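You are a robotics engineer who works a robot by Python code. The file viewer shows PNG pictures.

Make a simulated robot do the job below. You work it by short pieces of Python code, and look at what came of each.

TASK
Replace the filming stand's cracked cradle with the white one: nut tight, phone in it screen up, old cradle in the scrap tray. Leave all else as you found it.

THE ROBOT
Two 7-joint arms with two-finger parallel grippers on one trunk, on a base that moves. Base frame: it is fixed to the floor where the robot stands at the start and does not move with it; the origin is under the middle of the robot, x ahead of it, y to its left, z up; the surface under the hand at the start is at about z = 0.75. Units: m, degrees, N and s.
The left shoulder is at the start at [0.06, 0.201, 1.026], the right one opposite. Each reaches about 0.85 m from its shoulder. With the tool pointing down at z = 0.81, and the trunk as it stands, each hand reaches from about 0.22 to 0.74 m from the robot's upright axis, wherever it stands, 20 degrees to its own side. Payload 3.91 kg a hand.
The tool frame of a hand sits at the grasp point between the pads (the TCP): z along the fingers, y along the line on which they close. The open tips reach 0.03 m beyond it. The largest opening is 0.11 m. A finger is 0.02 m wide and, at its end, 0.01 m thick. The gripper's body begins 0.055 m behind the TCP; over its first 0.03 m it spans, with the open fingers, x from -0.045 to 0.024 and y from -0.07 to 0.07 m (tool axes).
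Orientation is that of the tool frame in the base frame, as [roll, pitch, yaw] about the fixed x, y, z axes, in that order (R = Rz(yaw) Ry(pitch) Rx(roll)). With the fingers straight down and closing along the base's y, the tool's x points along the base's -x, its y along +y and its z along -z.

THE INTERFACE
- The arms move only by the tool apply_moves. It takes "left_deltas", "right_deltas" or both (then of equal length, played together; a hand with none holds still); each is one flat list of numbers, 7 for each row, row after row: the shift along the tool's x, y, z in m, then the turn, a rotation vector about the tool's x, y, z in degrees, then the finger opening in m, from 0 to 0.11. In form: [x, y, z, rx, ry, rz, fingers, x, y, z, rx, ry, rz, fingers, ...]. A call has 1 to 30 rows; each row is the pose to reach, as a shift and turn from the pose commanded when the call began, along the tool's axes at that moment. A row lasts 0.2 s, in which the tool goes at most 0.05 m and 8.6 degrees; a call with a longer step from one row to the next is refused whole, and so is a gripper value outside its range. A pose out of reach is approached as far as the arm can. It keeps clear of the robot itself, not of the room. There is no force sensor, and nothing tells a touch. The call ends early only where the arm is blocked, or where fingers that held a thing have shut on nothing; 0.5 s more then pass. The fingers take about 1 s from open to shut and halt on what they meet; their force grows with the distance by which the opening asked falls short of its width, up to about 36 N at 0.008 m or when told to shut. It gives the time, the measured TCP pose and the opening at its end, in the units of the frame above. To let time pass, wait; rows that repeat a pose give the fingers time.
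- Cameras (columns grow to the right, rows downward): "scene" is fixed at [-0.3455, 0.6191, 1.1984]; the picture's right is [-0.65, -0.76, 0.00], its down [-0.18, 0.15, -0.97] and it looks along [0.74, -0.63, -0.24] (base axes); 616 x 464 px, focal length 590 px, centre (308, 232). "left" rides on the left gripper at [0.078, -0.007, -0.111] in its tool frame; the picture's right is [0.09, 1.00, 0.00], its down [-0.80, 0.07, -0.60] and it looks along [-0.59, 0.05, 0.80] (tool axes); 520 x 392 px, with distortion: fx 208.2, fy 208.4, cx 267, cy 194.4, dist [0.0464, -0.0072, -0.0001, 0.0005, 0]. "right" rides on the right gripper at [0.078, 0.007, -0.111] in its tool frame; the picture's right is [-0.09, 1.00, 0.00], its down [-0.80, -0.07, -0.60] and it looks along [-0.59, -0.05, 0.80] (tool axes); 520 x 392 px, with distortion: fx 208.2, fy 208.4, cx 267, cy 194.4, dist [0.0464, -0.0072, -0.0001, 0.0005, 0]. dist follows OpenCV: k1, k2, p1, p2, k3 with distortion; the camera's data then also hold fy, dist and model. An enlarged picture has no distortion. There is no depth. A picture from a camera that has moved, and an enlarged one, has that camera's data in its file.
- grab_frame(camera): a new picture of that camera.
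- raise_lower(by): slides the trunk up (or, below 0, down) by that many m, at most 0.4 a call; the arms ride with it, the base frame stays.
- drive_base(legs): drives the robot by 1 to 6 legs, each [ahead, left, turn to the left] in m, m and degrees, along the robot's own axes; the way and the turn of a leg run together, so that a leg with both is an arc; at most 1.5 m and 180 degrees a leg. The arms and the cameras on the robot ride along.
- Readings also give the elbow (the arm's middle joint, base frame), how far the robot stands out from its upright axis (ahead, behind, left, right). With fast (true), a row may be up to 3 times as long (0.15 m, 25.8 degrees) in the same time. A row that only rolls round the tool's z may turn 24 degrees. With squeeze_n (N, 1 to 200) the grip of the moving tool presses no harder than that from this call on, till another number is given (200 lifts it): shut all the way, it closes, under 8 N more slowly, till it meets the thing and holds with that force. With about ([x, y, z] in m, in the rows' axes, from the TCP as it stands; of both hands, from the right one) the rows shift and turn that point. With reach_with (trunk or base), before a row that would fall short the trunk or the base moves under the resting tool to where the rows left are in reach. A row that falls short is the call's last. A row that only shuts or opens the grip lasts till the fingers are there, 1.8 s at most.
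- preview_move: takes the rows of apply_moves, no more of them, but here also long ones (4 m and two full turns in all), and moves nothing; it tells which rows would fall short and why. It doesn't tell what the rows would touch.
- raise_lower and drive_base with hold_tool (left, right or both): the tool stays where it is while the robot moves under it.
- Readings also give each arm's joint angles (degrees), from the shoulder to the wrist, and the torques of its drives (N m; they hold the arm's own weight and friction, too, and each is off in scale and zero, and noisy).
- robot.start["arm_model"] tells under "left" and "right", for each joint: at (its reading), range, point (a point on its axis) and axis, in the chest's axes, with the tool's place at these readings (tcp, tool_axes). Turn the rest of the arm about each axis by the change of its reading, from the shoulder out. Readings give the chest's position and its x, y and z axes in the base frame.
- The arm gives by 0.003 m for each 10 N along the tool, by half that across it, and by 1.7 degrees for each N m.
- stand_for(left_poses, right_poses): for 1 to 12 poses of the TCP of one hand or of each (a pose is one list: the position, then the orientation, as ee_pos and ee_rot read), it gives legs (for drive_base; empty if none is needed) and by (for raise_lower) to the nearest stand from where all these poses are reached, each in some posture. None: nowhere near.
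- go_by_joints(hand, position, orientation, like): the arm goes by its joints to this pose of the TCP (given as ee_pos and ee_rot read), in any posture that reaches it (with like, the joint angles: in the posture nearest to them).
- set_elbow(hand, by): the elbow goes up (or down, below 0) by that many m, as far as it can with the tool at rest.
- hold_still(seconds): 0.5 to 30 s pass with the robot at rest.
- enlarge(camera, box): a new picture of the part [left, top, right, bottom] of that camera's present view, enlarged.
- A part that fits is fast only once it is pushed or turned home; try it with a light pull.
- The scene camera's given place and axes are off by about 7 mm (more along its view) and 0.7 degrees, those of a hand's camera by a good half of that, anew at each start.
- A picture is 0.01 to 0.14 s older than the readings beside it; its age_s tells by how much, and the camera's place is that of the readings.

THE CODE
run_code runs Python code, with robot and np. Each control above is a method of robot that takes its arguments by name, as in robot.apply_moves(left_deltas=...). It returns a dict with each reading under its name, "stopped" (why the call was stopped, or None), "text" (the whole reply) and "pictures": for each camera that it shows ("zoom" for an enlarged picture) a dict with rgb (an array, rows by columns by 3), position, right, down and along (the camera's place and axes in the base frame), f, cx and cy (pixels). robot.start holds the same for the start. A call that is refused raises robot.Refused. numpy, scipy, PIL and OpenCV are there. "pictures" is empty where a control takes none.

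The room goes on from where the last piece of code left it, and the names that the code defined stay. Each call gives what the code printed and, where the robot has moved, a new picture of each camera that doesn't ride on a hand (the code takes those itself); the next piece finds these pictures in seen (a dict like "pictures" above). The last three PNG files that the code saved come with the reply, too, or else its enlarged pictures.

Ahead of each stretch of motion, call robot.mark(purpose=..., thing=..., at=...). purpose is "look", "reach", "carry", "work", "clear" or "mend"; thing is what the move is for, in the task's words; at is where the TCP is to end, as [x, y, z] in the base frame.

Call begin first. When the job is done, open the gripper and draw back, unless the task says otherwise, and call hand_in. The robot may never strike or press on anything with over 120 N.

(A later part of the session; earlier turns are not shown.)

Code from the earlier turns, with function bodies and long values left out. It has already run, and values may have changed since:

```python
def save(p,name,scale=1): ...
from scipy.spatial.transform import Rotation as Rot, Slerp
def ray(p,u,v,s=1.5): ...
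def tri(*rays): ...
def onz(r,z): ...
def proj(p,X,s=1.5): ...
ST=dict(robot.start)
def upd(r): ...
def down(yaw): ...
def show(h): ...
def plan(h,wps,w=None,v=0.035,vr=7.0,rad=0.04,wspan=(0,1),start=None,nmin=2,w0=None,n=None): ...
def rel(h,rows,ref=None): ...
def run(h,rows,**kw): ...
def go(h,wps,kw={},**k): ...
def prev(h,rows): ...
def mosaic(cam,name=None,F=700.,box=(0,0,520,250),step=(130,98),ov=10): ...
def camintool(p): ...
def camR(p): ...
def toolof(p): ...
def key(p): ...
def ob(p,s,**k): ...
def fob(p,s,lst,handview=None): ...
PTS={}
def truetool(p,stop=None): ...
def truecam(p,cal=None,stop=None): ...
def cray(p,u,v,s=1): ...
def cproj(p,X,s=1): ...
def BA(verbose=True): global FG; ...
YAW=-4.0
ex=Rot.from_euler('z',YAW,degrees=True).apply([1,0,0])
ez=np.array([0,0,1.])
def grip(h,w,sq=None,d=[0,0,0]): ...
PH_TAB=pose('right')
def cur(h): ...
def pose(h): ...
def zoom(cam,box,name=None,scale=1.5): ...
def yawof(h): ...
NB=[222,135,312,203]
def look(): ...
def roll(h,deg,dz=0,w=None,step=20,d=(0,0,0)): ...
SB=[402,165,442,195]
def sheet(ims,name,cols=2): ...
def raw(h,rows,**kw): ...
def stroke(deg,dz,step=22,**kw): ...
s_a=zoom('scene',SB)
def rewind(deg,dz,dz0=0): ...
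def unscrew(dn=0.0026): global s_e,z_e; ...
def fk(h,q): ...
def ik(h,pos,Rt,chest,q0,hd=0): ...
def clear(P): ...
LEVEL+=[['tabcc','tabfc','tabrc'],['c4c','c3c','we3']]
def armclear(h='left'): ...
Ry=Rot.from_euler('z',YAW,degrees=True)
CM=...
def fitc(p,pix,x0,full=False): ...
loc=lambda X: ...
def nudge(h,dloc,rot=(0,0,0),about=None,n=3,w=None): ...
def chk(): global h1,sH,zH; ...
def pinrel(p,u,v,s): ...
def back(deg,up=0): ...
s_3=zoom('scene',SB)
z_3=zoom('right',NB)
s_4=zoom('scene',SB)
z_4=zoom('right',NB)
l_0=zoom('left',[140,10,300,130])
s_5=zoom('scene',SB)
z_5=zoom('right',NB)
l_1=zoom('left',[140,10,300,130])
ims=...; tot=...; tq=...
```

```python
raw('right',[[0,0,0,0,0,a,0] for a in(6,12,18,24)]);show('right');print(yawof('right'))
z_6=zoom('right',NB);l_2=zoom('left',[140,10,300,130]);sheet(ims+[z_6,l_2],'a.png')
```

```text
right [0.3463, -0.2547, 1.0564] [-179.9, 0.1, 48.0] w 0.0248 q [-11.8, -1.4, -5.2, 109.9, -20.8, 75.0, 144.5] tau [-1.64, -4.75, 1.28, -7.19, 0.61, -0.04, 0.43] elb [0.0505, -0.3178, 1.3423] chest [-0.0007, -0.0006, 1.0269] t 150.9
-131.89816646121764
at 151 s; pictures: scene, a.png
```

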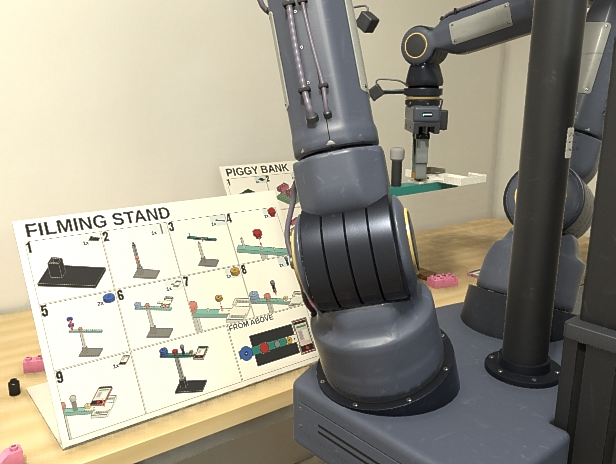

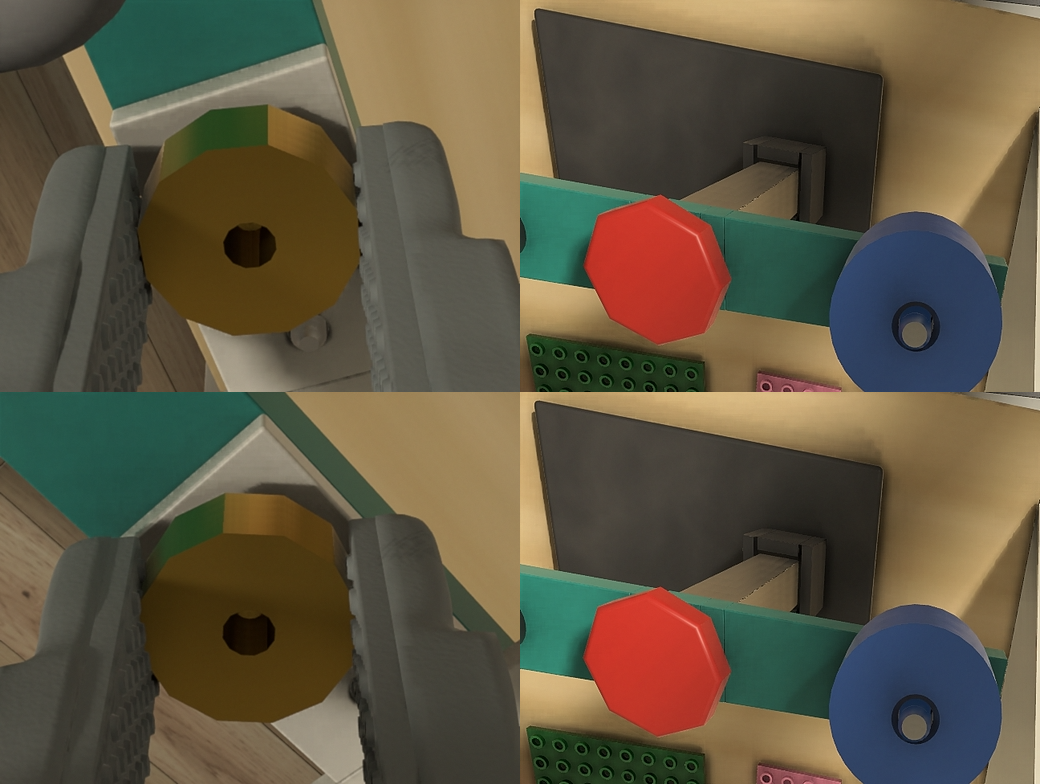

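```python
robot.mark(purpose='clear',thing='nut',at=[0.346,-0.255,1.11])
raw('right',[[0,0,0,0,0,0,0.038]])
s_7=zoom('scene',SB)
pt=PH_TAB[0]
robot.mark(purpose='reach',thing='phone',at=pt.tolist())
p0,R0=pose('right')
rows=plan('right',[(p0+[0,0,0.055],None),([0.372,-0.56,1.10],down(-62)),([pt[0],pt[1],0.83],down(-4))],rad=0.1,v=0.042,vr=8,w=0.084,wspan=(0.3,0.8))
prev('right',rows);run('right',rows);show('right');print(pose('right')[0])
zP=zoom('right',[170,20,400,236],'a.png',2.5)
sC=zoom('scene',[385,135,495,218],'b.png',2)
```

```text
every row is in reach
right [0.3767, -0.5859, 0.8297] [-179.8, 0.2, 175.9] w 0.083 q [35.8, 36.5, -19.5, 80.6, -1.7, 48.5, -45.0] tau [-3.73, -16.31, -0.26, -4.95, 0.07, 0.05, 0.0] elb [0.2186, -0.4021, 1.2428] chest [-0.0004, -0.0011, 1.027] t 157.1
[ 0.3768 -0.5864  0.83  ]
at 157 s; pictures: scene, a.png, b.png
```

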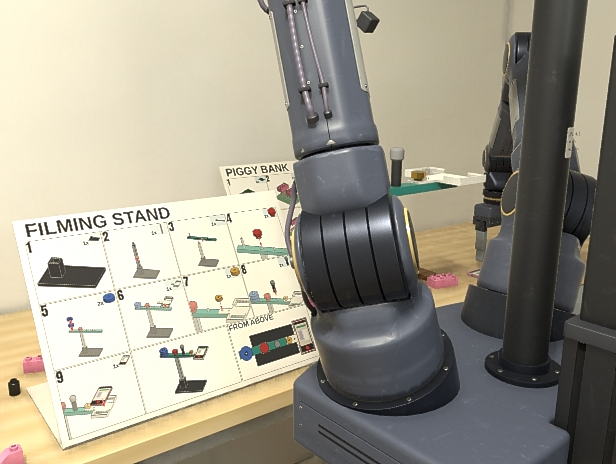

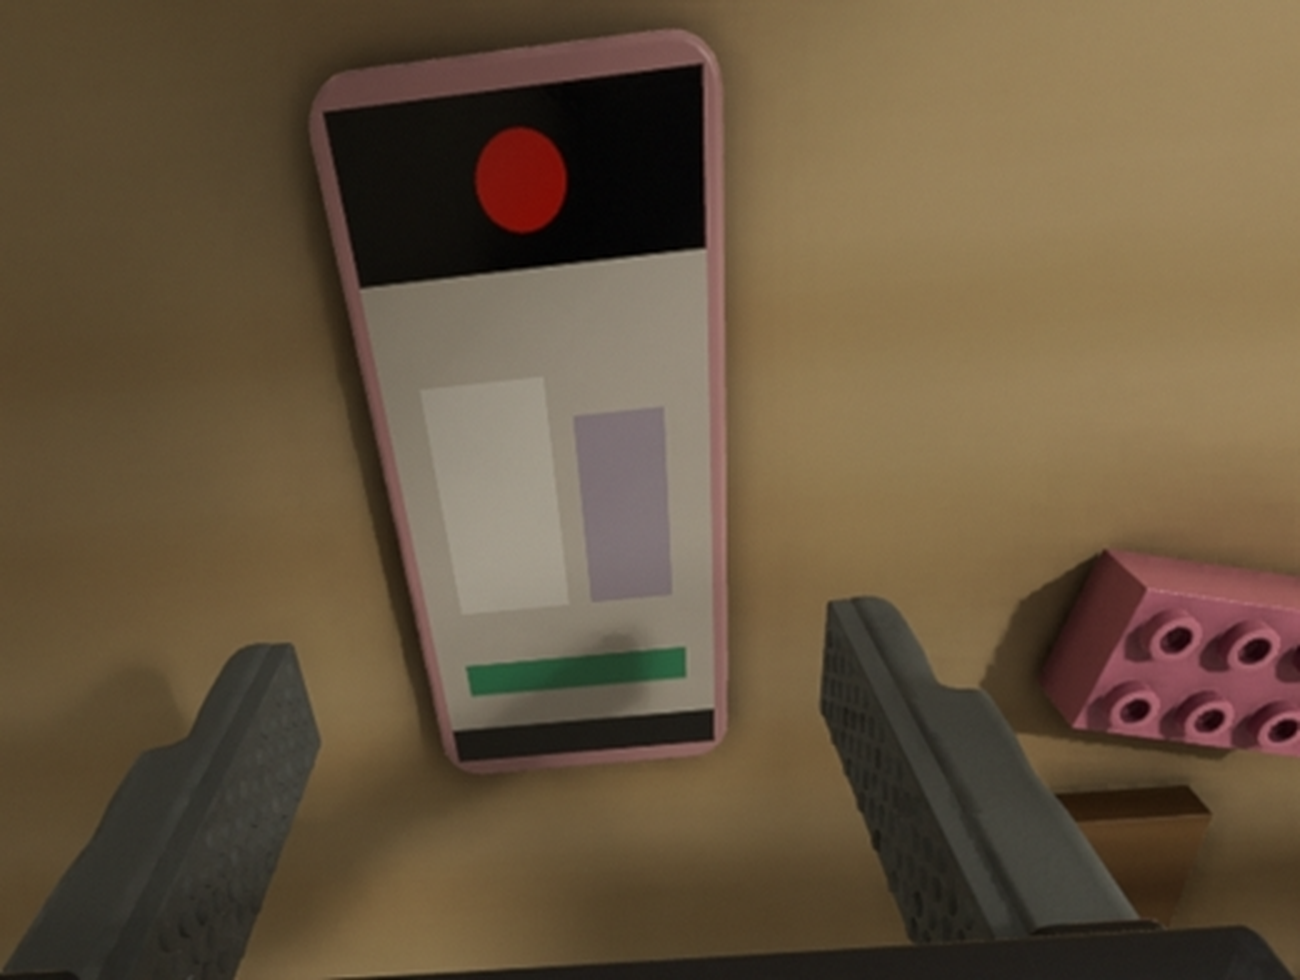

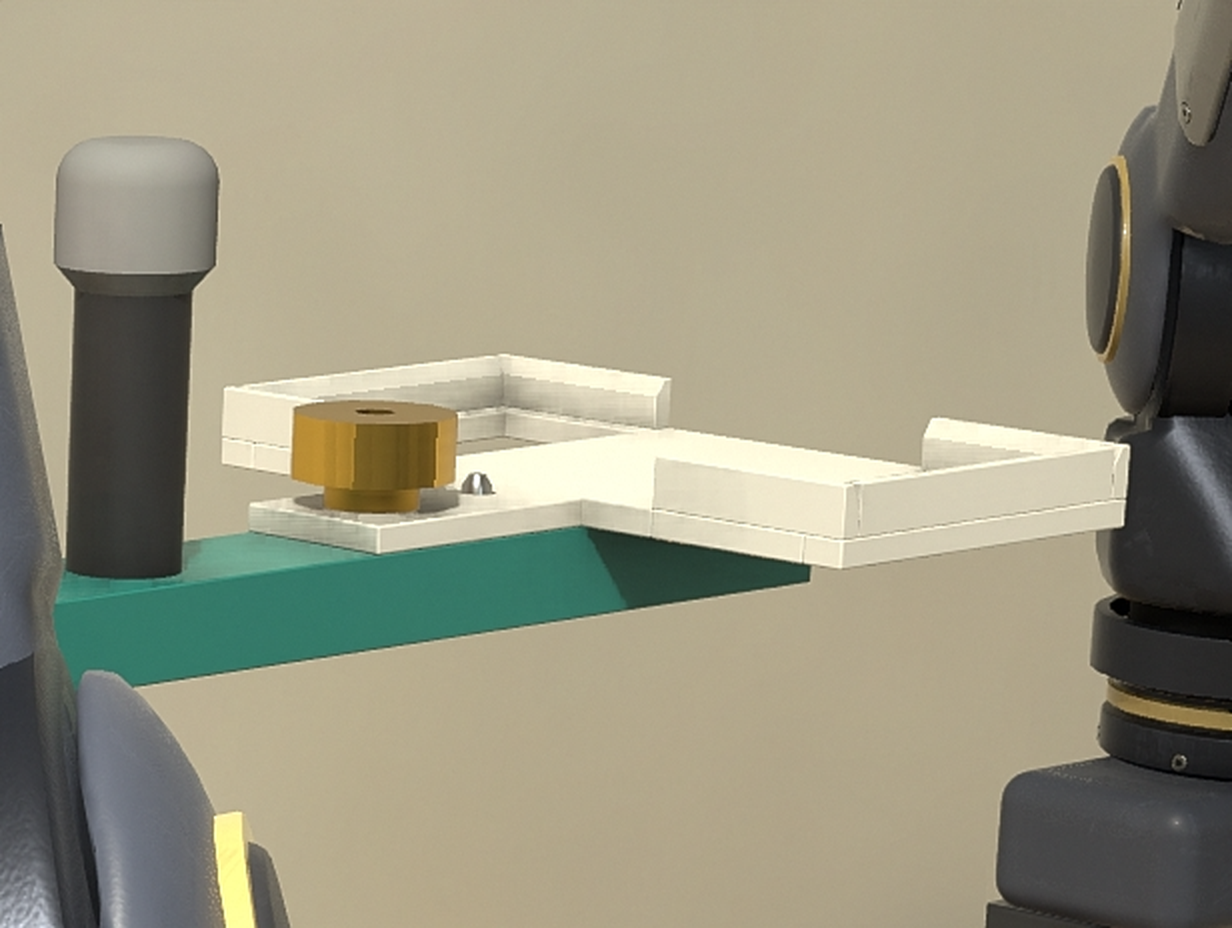

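```python
PO=np.mean([PTS[n] for n in('s1','s2','s3','s4')],0)
for n in LEVEL[0]: CM['P'+n]=Ry.inv().apply(PTS[n]-PO)
xp=fitc(zP,dict(Ps1=(324,112),Ps2=(703,64),Ps3=(714,739),Ps4=(459,761),Pw1=(420,390),Pw2=(543,377),Pw3=(569,603),Pw4=(461,613),Pp1=(573,416),Pp2=(664,407),Pp3=(672,594),Pp4=(592,602),Pg1=(466,666),Pg2=(685,647),Pg3=(686,677),Pg4=(471,696)),[0.36,-0.585,0.76,-4])
tg=xp[:3]+0.0155*ex+0.0232*ez;print(tg)
go('right',[(tg,down(xp[3]))],v=0.018);show('right');print(pose('right')[0])
zP2=zoom('right',[170,20,400,236],'a.png',2)
```

```text
fit [ 0.3775 -0.5271  0.9013 21.5859  0.      0.    ] rms 77.18815515519066
[ 0.393  -0.5282  0.9245]
right [0.3913, -0.5296, 0.9264] [-179.8, 0.0, -158.4] w 0.083 q [28.1, 23.4, -15.3, 85.9, -10.5, 58.1, -58.7] tau [-3.51, -13.51, 0.41, -5.49, 0.24, 0.01, -0.01] elb [0.1775, -0.3665, 1.2987] chest [-0.0005, -0.0009, 1.027] t 159.1
[ 0.3906 -0.5295  0.9267]
at 159 s; pictures: scene, a.png
```

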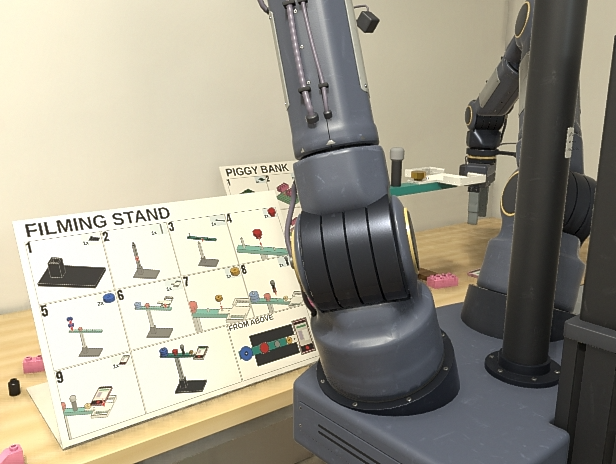

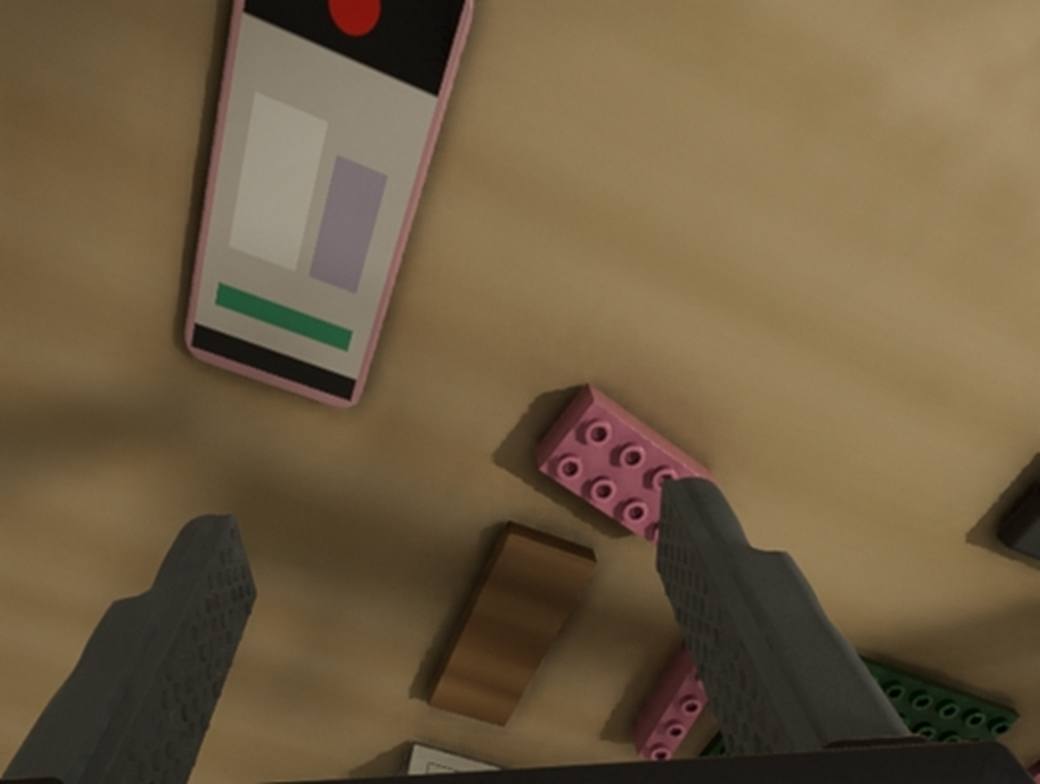

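```python
sc=lambda d,s:{k:(v[0]/s,v[1]/s) for k,v in d.items()}
xp=fitc(zP,sc(dict(Ps1=(324,112),Ps2=(703,64),Ps3=(714,739),Ps4=(459,761),Pw1=(420,390),Pw2=(543,377),Pw3=(569,603),Pw4=(461,613),Pp1=(573,416),Pp2=(664,407),Pp3=(672,594),Pp4=(592,602),Pg1=(466,666),Pg2=(685,647),Pg3=(686,677),Pg4=(471,696)),2.5),[0.36,-0.585,0.76,-4])
tg=xp[:3]+0.0155*ex+0.0232*ez;print(tg,PH_TAB[0])
zoom('scene',[385,135,495,218],'b.png',2)
assert np.linalg.norm(tg-PH_TAB[0])<0.005 and abs(xp[3]+4)<2
robot.mark(purpose='mend',thing='phone',at=tg.tolist())
go('right',[(tg+0.05*ez,down(xp[3])),(tg+0.001*ez,None)],v=0.028,rad=0.025);show('right');print(pose('right')[0])
zP2=zoom('right',[170,20,400,236],'a.png',2)
```

```text
fit [ 0.3601 -0.5854  0.7589 -3.2555  0.      0.    ] rms 0.16371351074671994
[ 0.3756 -0.5864  0.7821] [ 0.3754 -0.5866  0.7824]
right [0.3747, -0.5848, 0.782] [179.7, -0.1, 176.7] w 0.083 q [38.6, 41.9, -17.8, 80.1, -1.0, 43.9, -46.5] tau [-4.08, -17.3, -0.12, -4.1, 0.07, -0.06, -0.05] elb [0.237, -0.4189, 1.2153] chest [-0.0004, -0.0011, 1.027] t 161.2
[ 0.3743 -0.5848  0.7822]
at 161 s; pictures: scene, b.png, a.png
```

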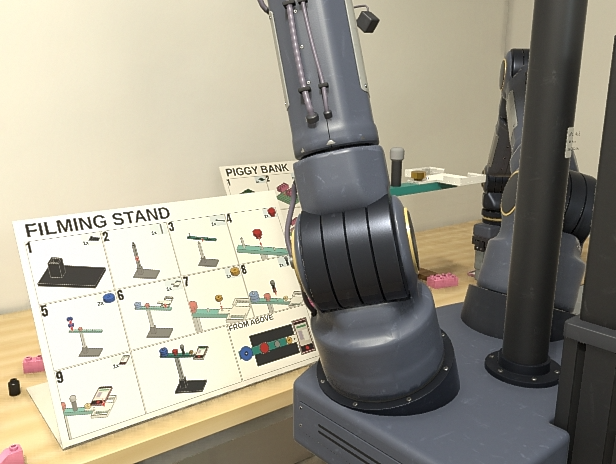

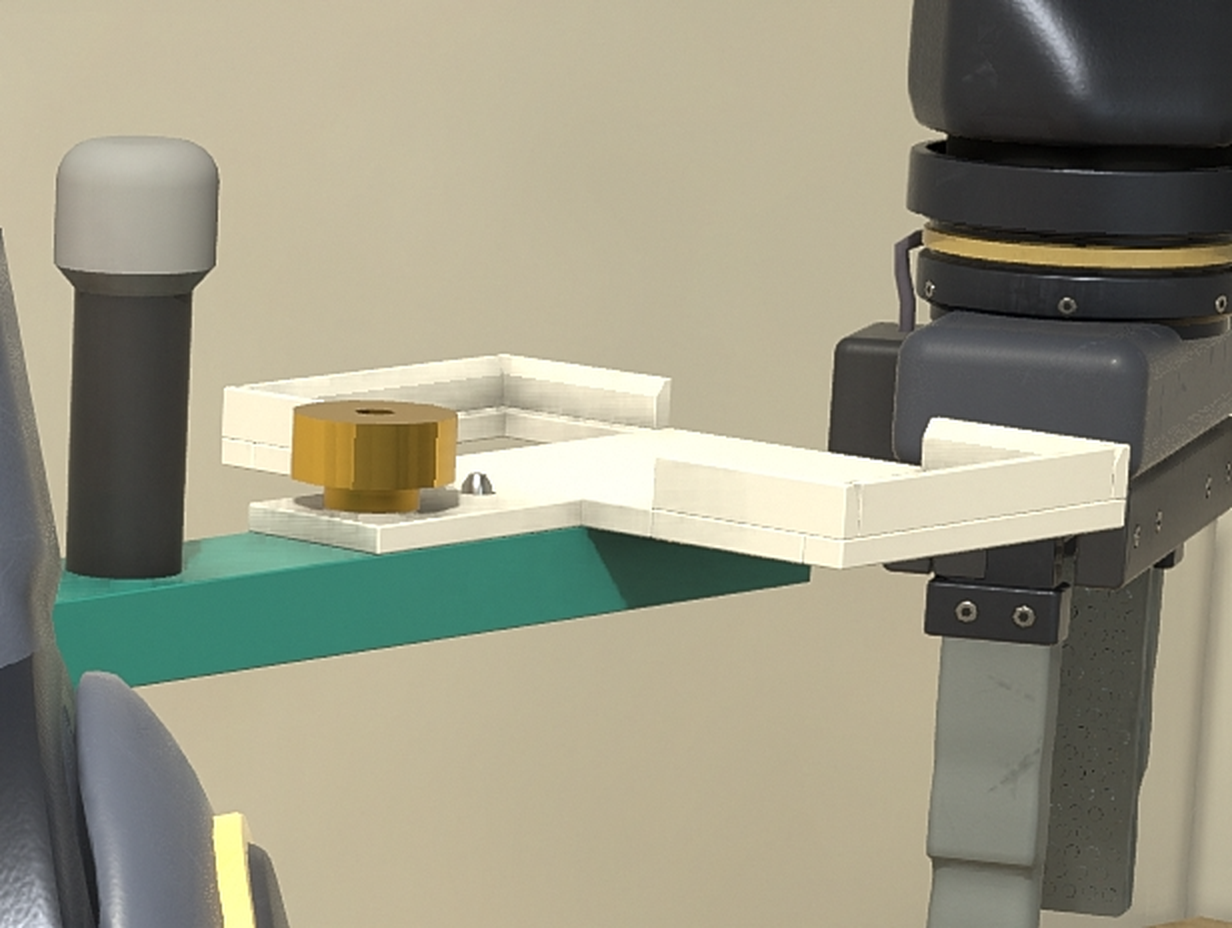

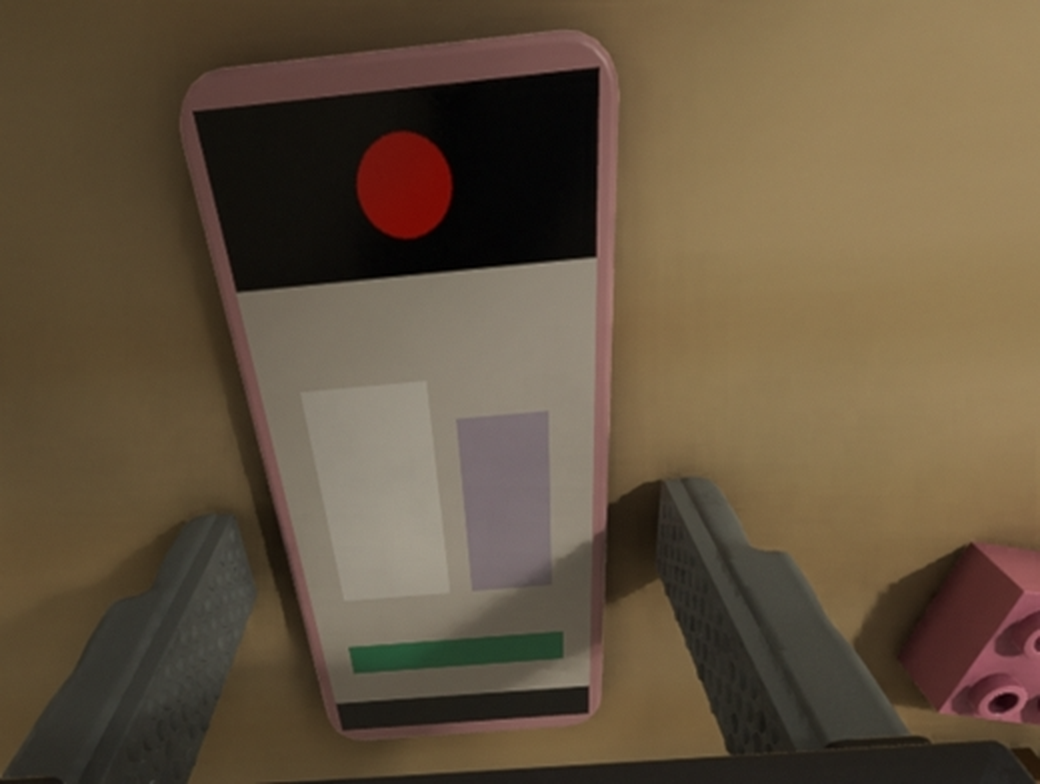

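```python
robot.mark(purpose='reach',thing='phone',at=tg.tolist())
raw('right',[[0,-0.0008,0,0,0,0,0.075],[0,-0.0008,0,0,0,0,0]],squeeze_n=20);show('right')
assert 0.058<ST['right_gripper_width']<0.068
robot.mark(purpose='carry',thing='phone',at=[0.357,-0.328,1.053])
p0,R0=pose('right')
rows=plan('right',[([p0[0],p0[1],1.105],down(YAW)),([0.357,-0.36,1.10],None),([0.3565,-0.3284,1.085],None)],rad=0.1,v=0.04)
run('right',rows);show('right');print(pose('right')[0])
mP=mosaic('right','a.png',box=(170,10,420,240),F=1100)
sP=zoom('scene',[392,135,495,213],'b.png',2)
```

```text
right [0.374, -0.5867, 0.7824] [179.7, 0.0, 176.7] w 0.0639 q [38.9, 42.1, -17.7, 79.8, -0.9, 43.9, -46.7] tau [-3.18, -16.46, -0.19, -4.71, 0.22, -0.1, -0.13] elb [0.2356, -0.422, 1.2149] chest [-0.0004, -0.0011, 1.027] t 162.8
right [0.3581, -0.3258, 1.0851] [-179.9, -0.3, 176.1] w 0.0639 q [0.5, -1.4, -3.9, 100.2, -20.5, 80.4, 2.8] tau [-1.82, -5.91, 1.12, -6.57, 0.3, 0.0, -0.11] elb [0.0489, -0.3197, 1.344] chest [-0.0008, -0.0005, 1.027] t 166.6
[ 0.3577 -0.3249  1.0852]
at 167 s; pictures: scene, a.png, b.png
```

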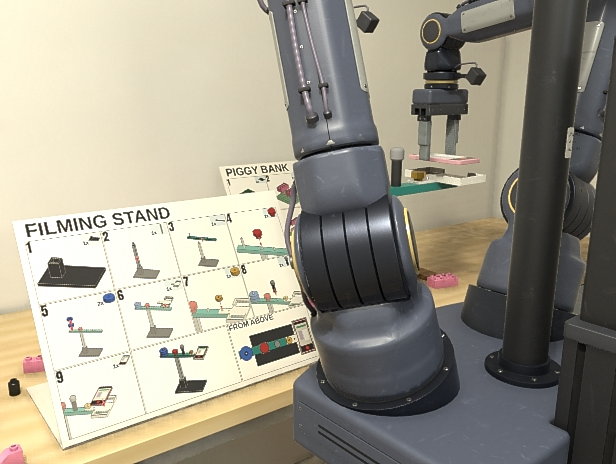

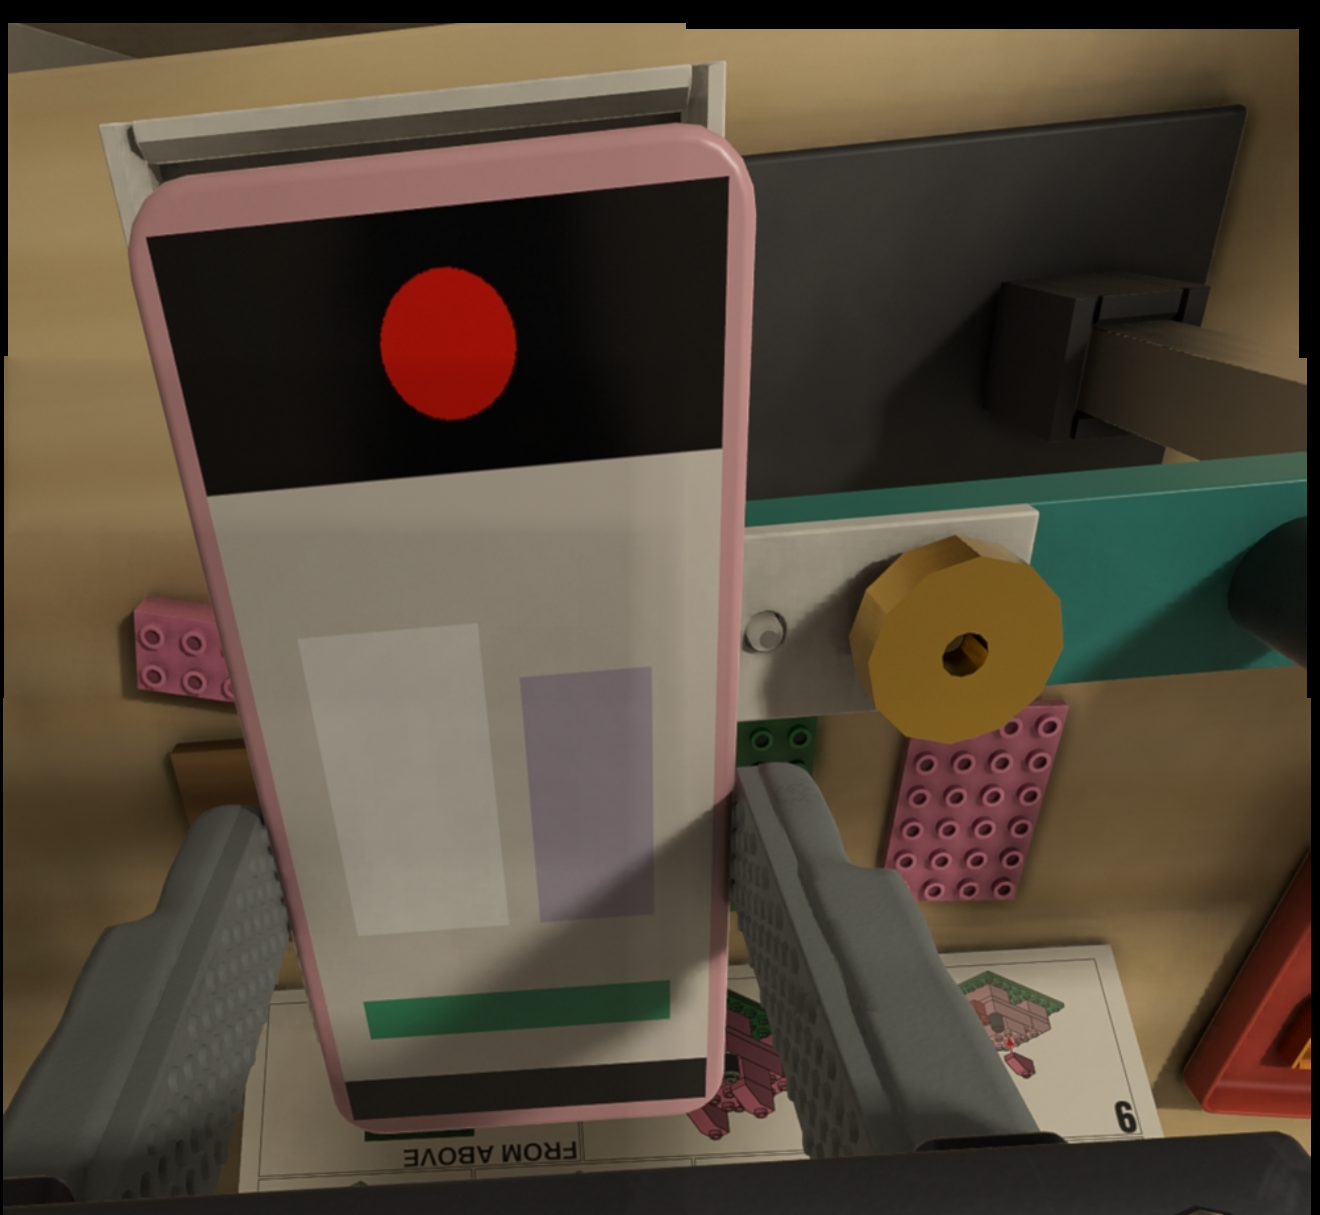

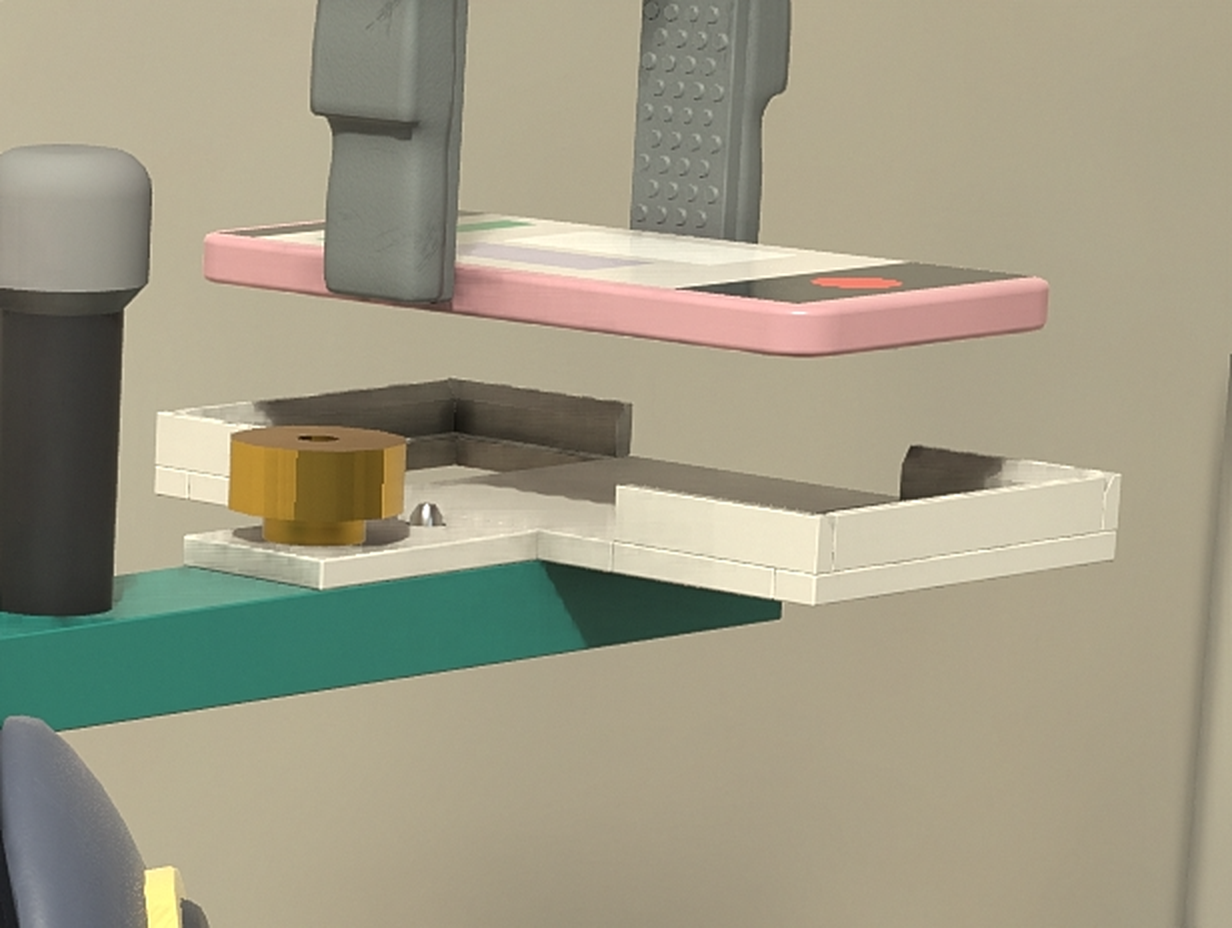

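```python
PP=dict(Ps1=(146,238),Ps2=(729,176),Ps3=(706,1097),Ps4=(354,1120),Pw1=(298,640),Pw2=(478,623),Pw3=(510,924),Pw4=(358,936),Pp1=(520,678),Pp2=(652,667),Pp3=(654,913),Pp4=(540,922),Pg1=(363,1002),Pg2=(670,980),Pg3=(670,1018),Pg4=(371,1040))
xp=fitc(mP,PP,[0.342,-0.324,1.062,-4],True)
CM['c1']=np.array([-0.1209,-0.0369,0]);CM['c2']=np.array([-0.1209,0.0371,0])
xc=fitc(mP,dict(c1=(100,125),c2=(726,62),tc=(1039,513)),[0.392,-0.33,1.03,-4])
Rc=Rot.from_euler('z',xc[3],degrees=True);cc=xc[:3]+Rc.apply([-0.0504,0,0])
print(cc,Ry.inv().apply(cc-xp[:3])*1000,xc[3]-xp[3])
print([onz(cray(mP,*uv),1.0298) for uv in((100,125),(726,62))],onz(cray(mP,769,638),1.024),onz(cray(mP,965,654),1.0367))
```

```text
fit [ 0.3423 -0.3239  1.062  -3.9773 -0.5299  0.3236] rms 0.5292489334345118
fit [ 0.3916 -0.3317  1.0289 -4.3239  0.      0.    ] rms 0.4805992026524251
[ 0.3413 -0.3279  1.0289] [ -0.6539  -4.0717 -33.1053] -0.3466247263933475
[array([ 0.2683, -0.3591,  1.0298]), array([ 0.2739, -0.2858,  1.0298])] [ 0.3446 -0.2811  1.024 ] [ 0.3465 -0.2552  1.0367]
at 167 s; pictures: none, as the robot has not moved
```

```python
nudge('right',[-0.5,-3.6,-21],(0.35,-0.25,-0.3),xp[:3],n=3);show('right')
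mP2=mosaic('right','a.png',box=(170,10,420,240),F=1100)
sP=zoom('scene',[392,135,495,213],'b.png',2)
```

```text
right [0.3574, -0.3314, 1.0627] [179.6, 0.2, 175.8] w 0.0639 q [1.8, -0.9, -5.3, 103.1, -20.4, 75.8, 1.6] tau [-2.07, -5.57, 1.34, -6.07, 0.2, -0.01, -0.09] elb [0.0545, -0.3164, 1.3442] chest [-0.0008, -0.0005, 1.027] t 167.8
at 168 s; pictures: scene, a.png, b.png
```

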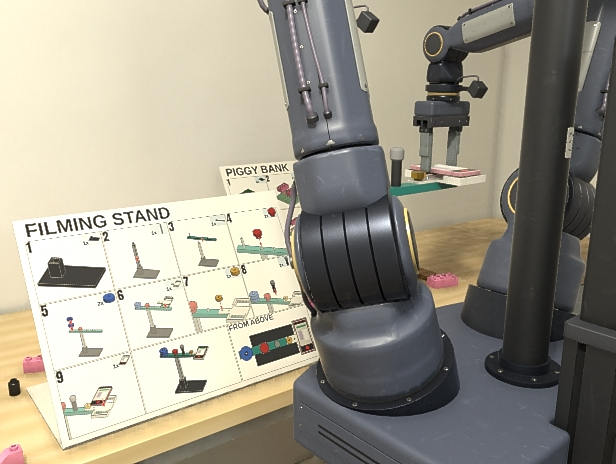

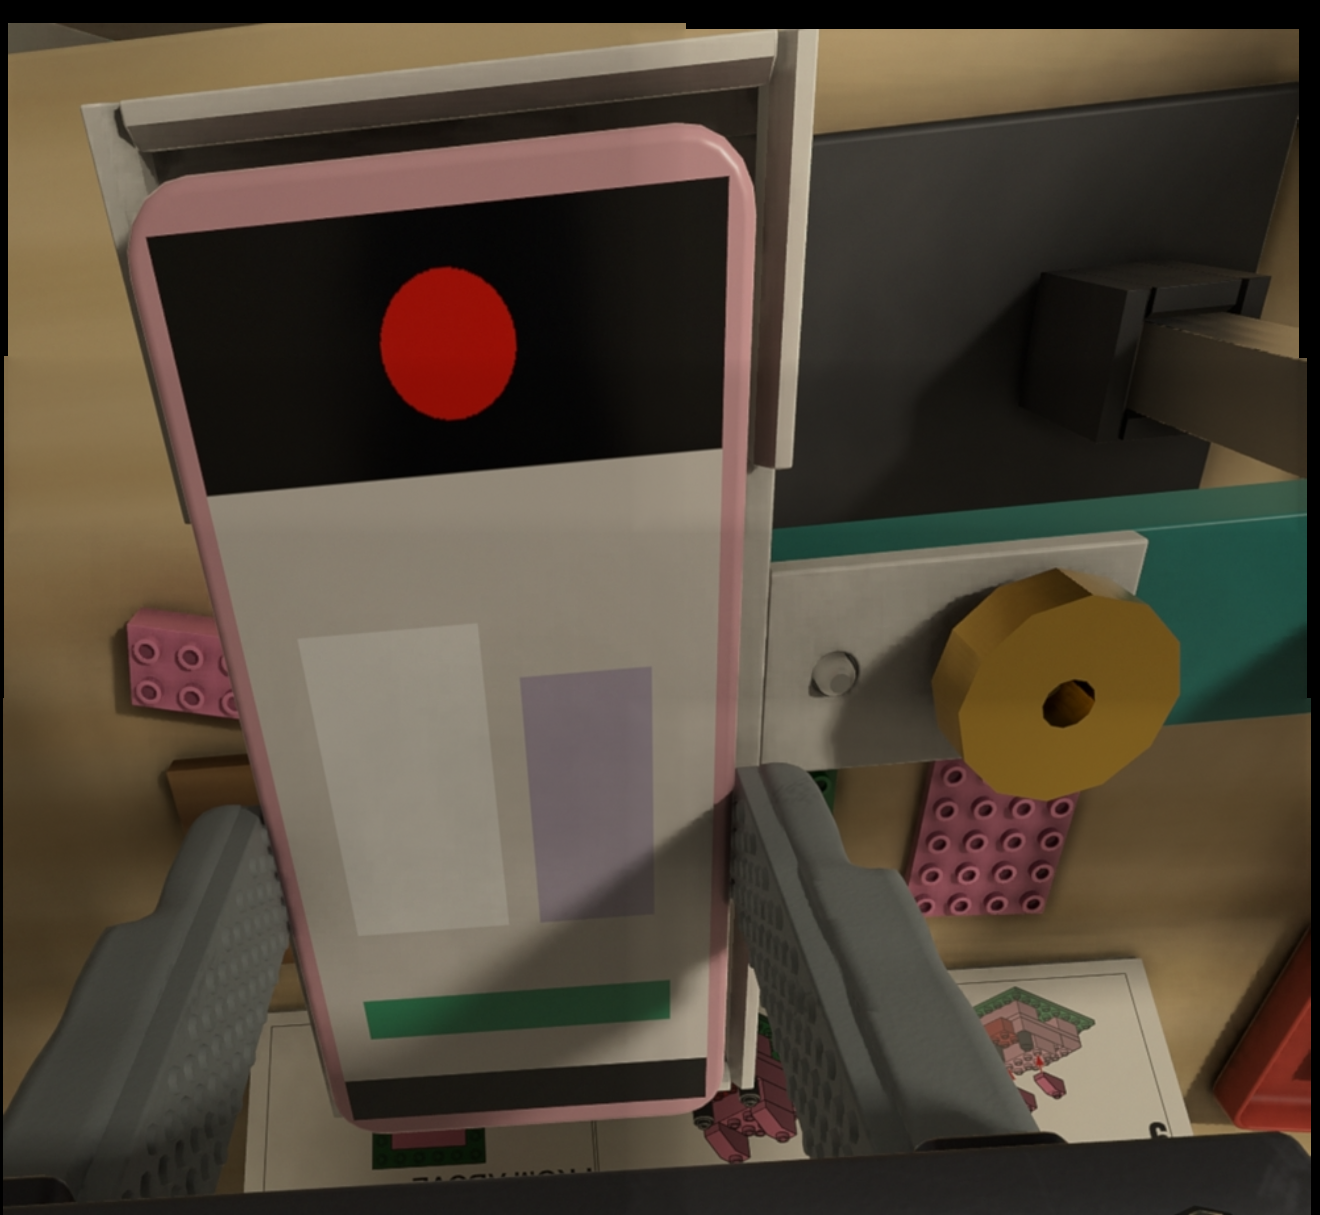

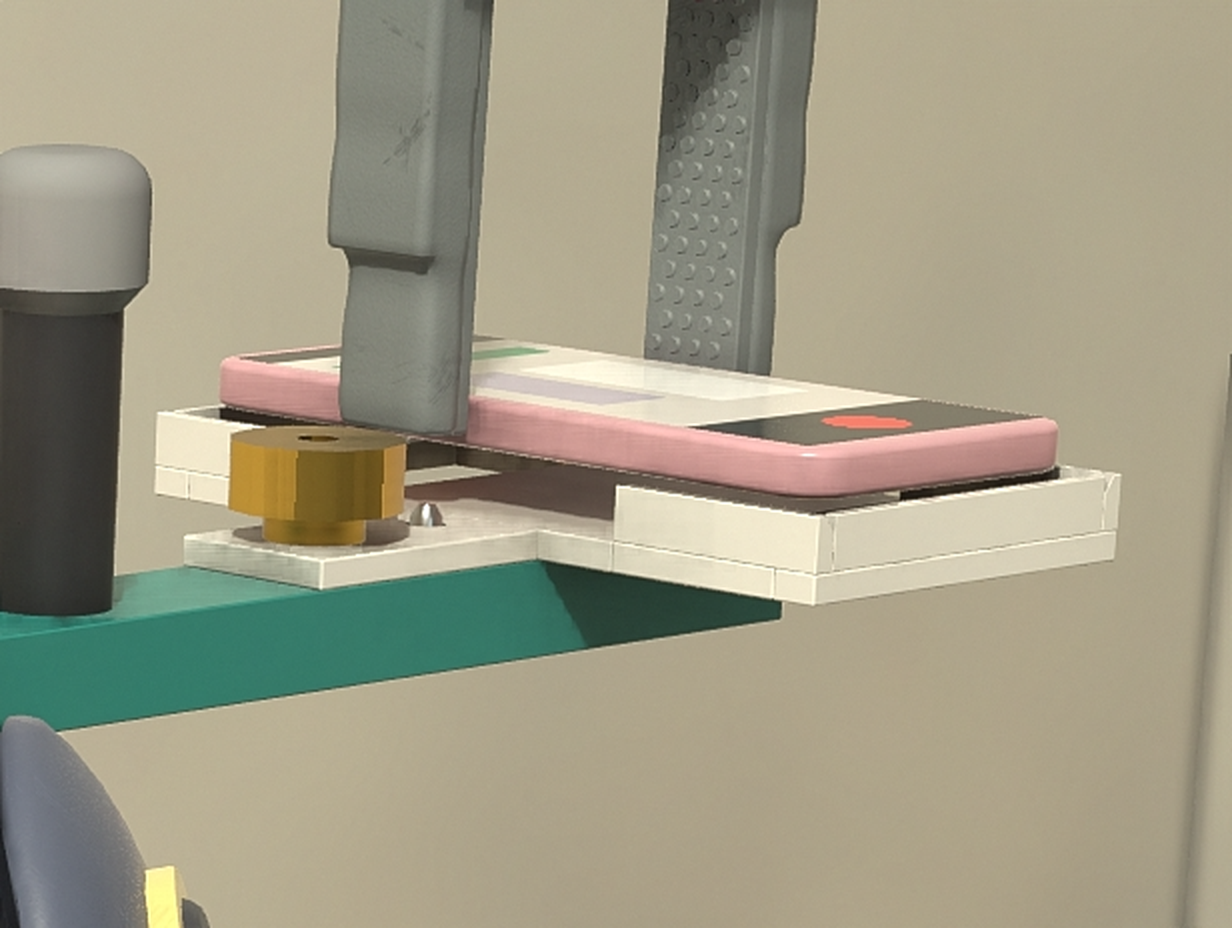

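```python
xp=fitc(mP2,PP,[0.342,-0.328,1.04,-4],True)
xc=fitc(mP2,dict(c1=(81,106),e1=(186,523),e2=(792,466),c3=(753,1088),tc=(1148,541),tr=(771,574)),[0.392,-0.33,1.03,-4])
cc=xc[:3]+Rot.from_euler('z',xc[3],degrees=True).apply([-0.0504,0,0])
d=Ry.inv().apply(cc-xp[:3])*1000;dy=xc[3]-xp[3];print(d,dy)
assert np.abs(d[:2]).max()<3.5 and abs(dy)<1 and -13<d[2]<-9
p0,R0=pose('right');dd=Ry.apply([0.00075*d[0],0.00075*d[1],0]);R1=Rot.from_euler('z',dy*0.7,degrees=True)*R0
run('right',[(p0+dd+f*(d[2]-0.3)/1000*ez,R1,0) for f in(0.1,0.3,0.55,0.8,1.0)]);show('right')
mP3=mosaic('right','a.png',box=(170,0,420,240),F=1000)
sP=zoom('scene',[392,125,495,203],'b.png',2)
```

```text
fit [ 0.3422 -0.3296  1.0401 -4.2278 -0.0857 -0.1518] rms 0.5292479466964861
fit [ 0.3914 -0.3315  1.0298 -4.2845  0.      0.    ] rms 0.9656323584426254
[ -1.1954   1.8171 -10.3125] -0.05672981944828237
right [0.3585, -0.3304, 1.053] [179.8, 0.0, 175.9] w 0.0639 q [2.1, -0.3, -5.6, 104.5, -20.5, 74.0, 1.7] tau [-2.2, -5.76, 1.26, -5.9, 0.36, -0.12, -0.07] elb [0.0567, -0.3149, 1.3425] chest [-0.0008, -0.0005, 1.027] t 169.1
at 169 s; pictures: scene, a.png, b.png
```

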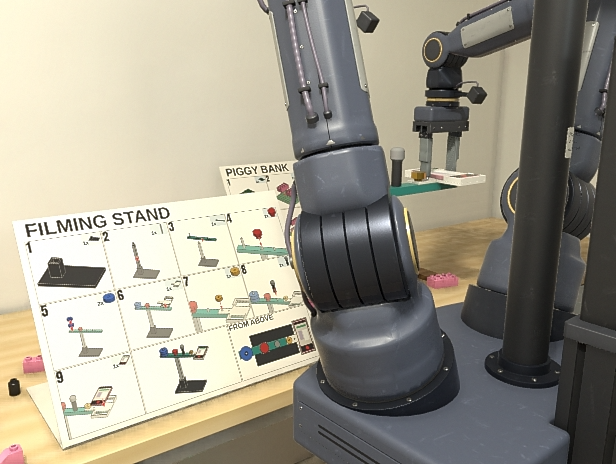

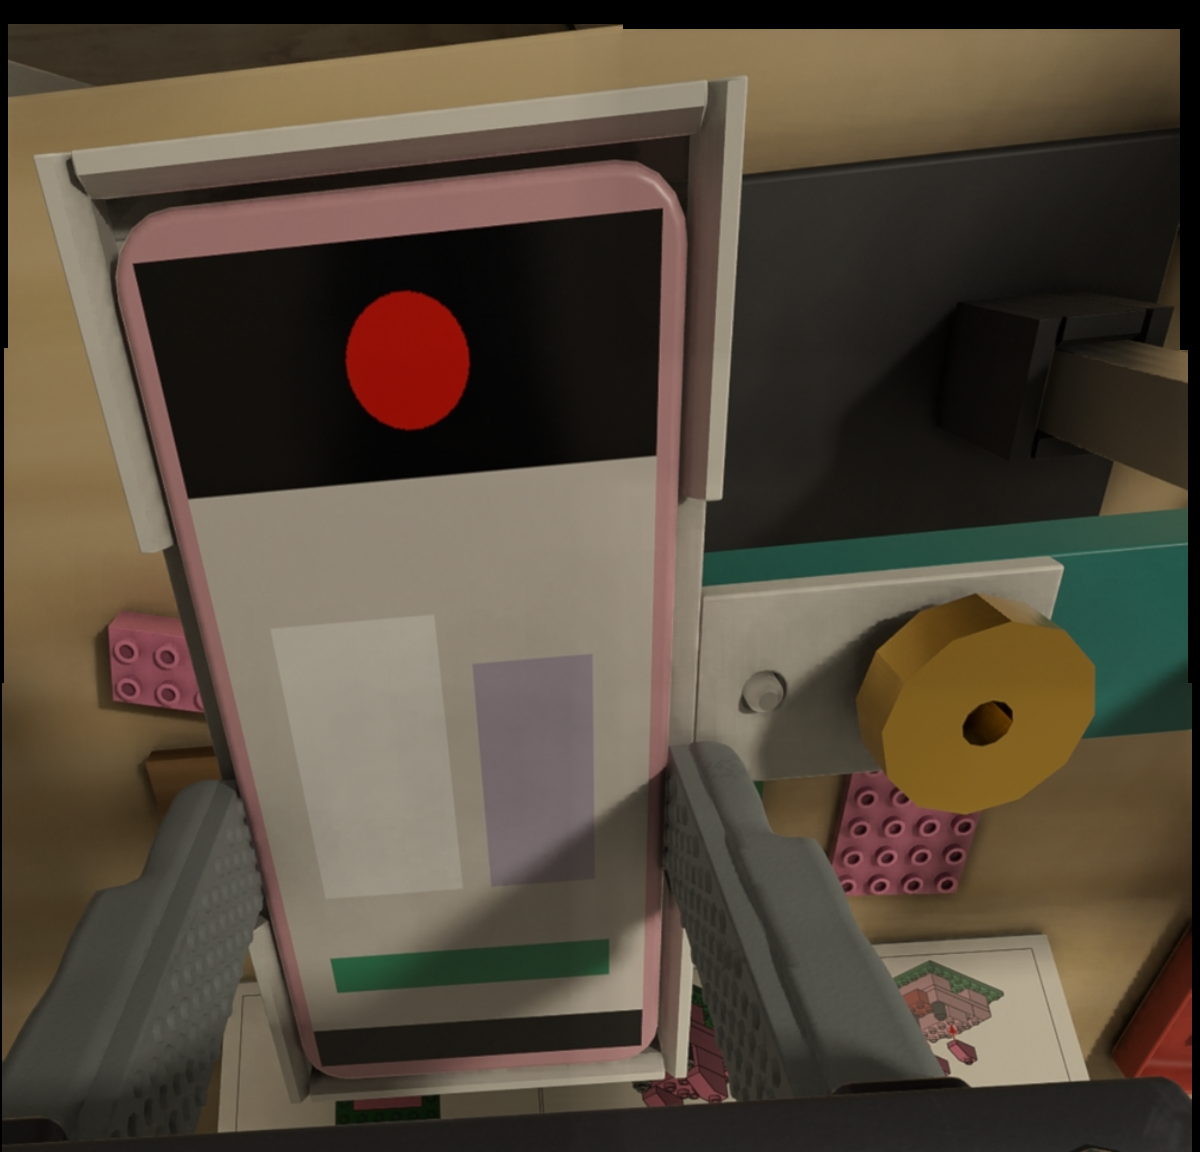

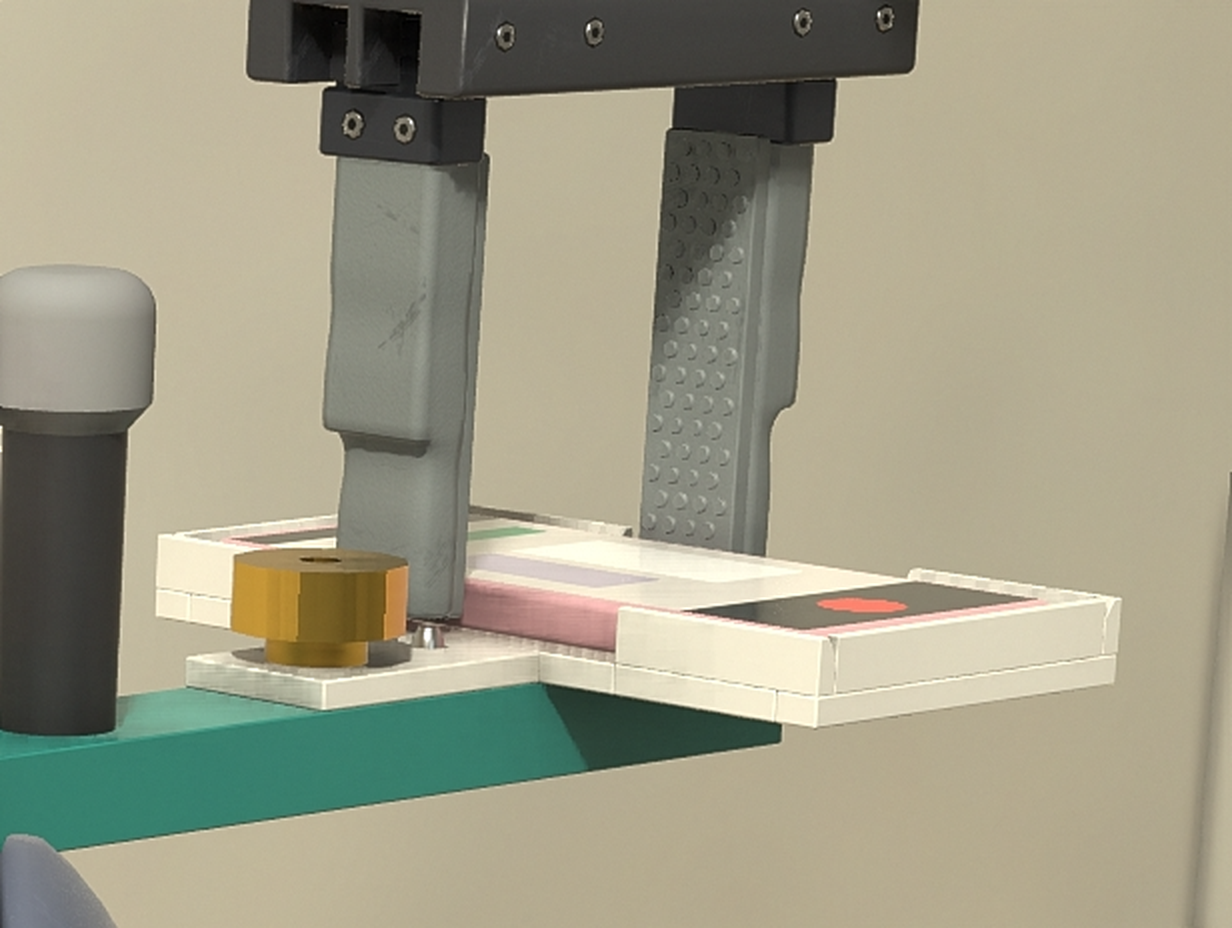

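```python
raw('right',[[0.0007,0,0.0011,0,0,0,0]]);show('right')
robot.mark(purpose='clear',thing='phone',at=[0.30,-0.42,1.23])
raw('right',[[0,0,0,0,0,0,0.076]])
p0,R0=pose('right')
go('right',[(p0+0.07*ez,None),([0.29,-0.425,1.245],down(0))],w=0.11,wspan=(0.4,1),rad=0.035);show('right')
mE=mosaic('right','a.png')
sE=zoom('scene',[392,125,495,203],'b.png',2)
mLE=mosaic('left','c.png')
```

```text
right [0.3588, -0.3296, 1.0518] [179.7, 0.0, 175.9] w 0.0639 q [2.1, -0.3, -5.6, 104.7, -20.5, 73.8, 1.7] tau [-1.74, -4.77, 1.03, -5.97, 0.31, -0.09, -0.06] elb [0.0567, -0.3149, 1.3425] chest [-0.0009, -0.0005, 1.0271] t 169.6
right [0.2887, -0.4265, 1.2474] [179.7, 0.2, -180.0] w 0.1098 q [4.2, -7.0, -9.4, 70.0, -21.8, 110.5, -22.6] tau [-1.2, -3.11, 1.43, -5.27, 0.06, -0.06, 0.0] elb [0.0161, -0.3152, 1.3418] chest [-0.001, -0.0006, 1.027] t 173.2
at 173 s; pictures: scene, a.png, b.png, c.png
```

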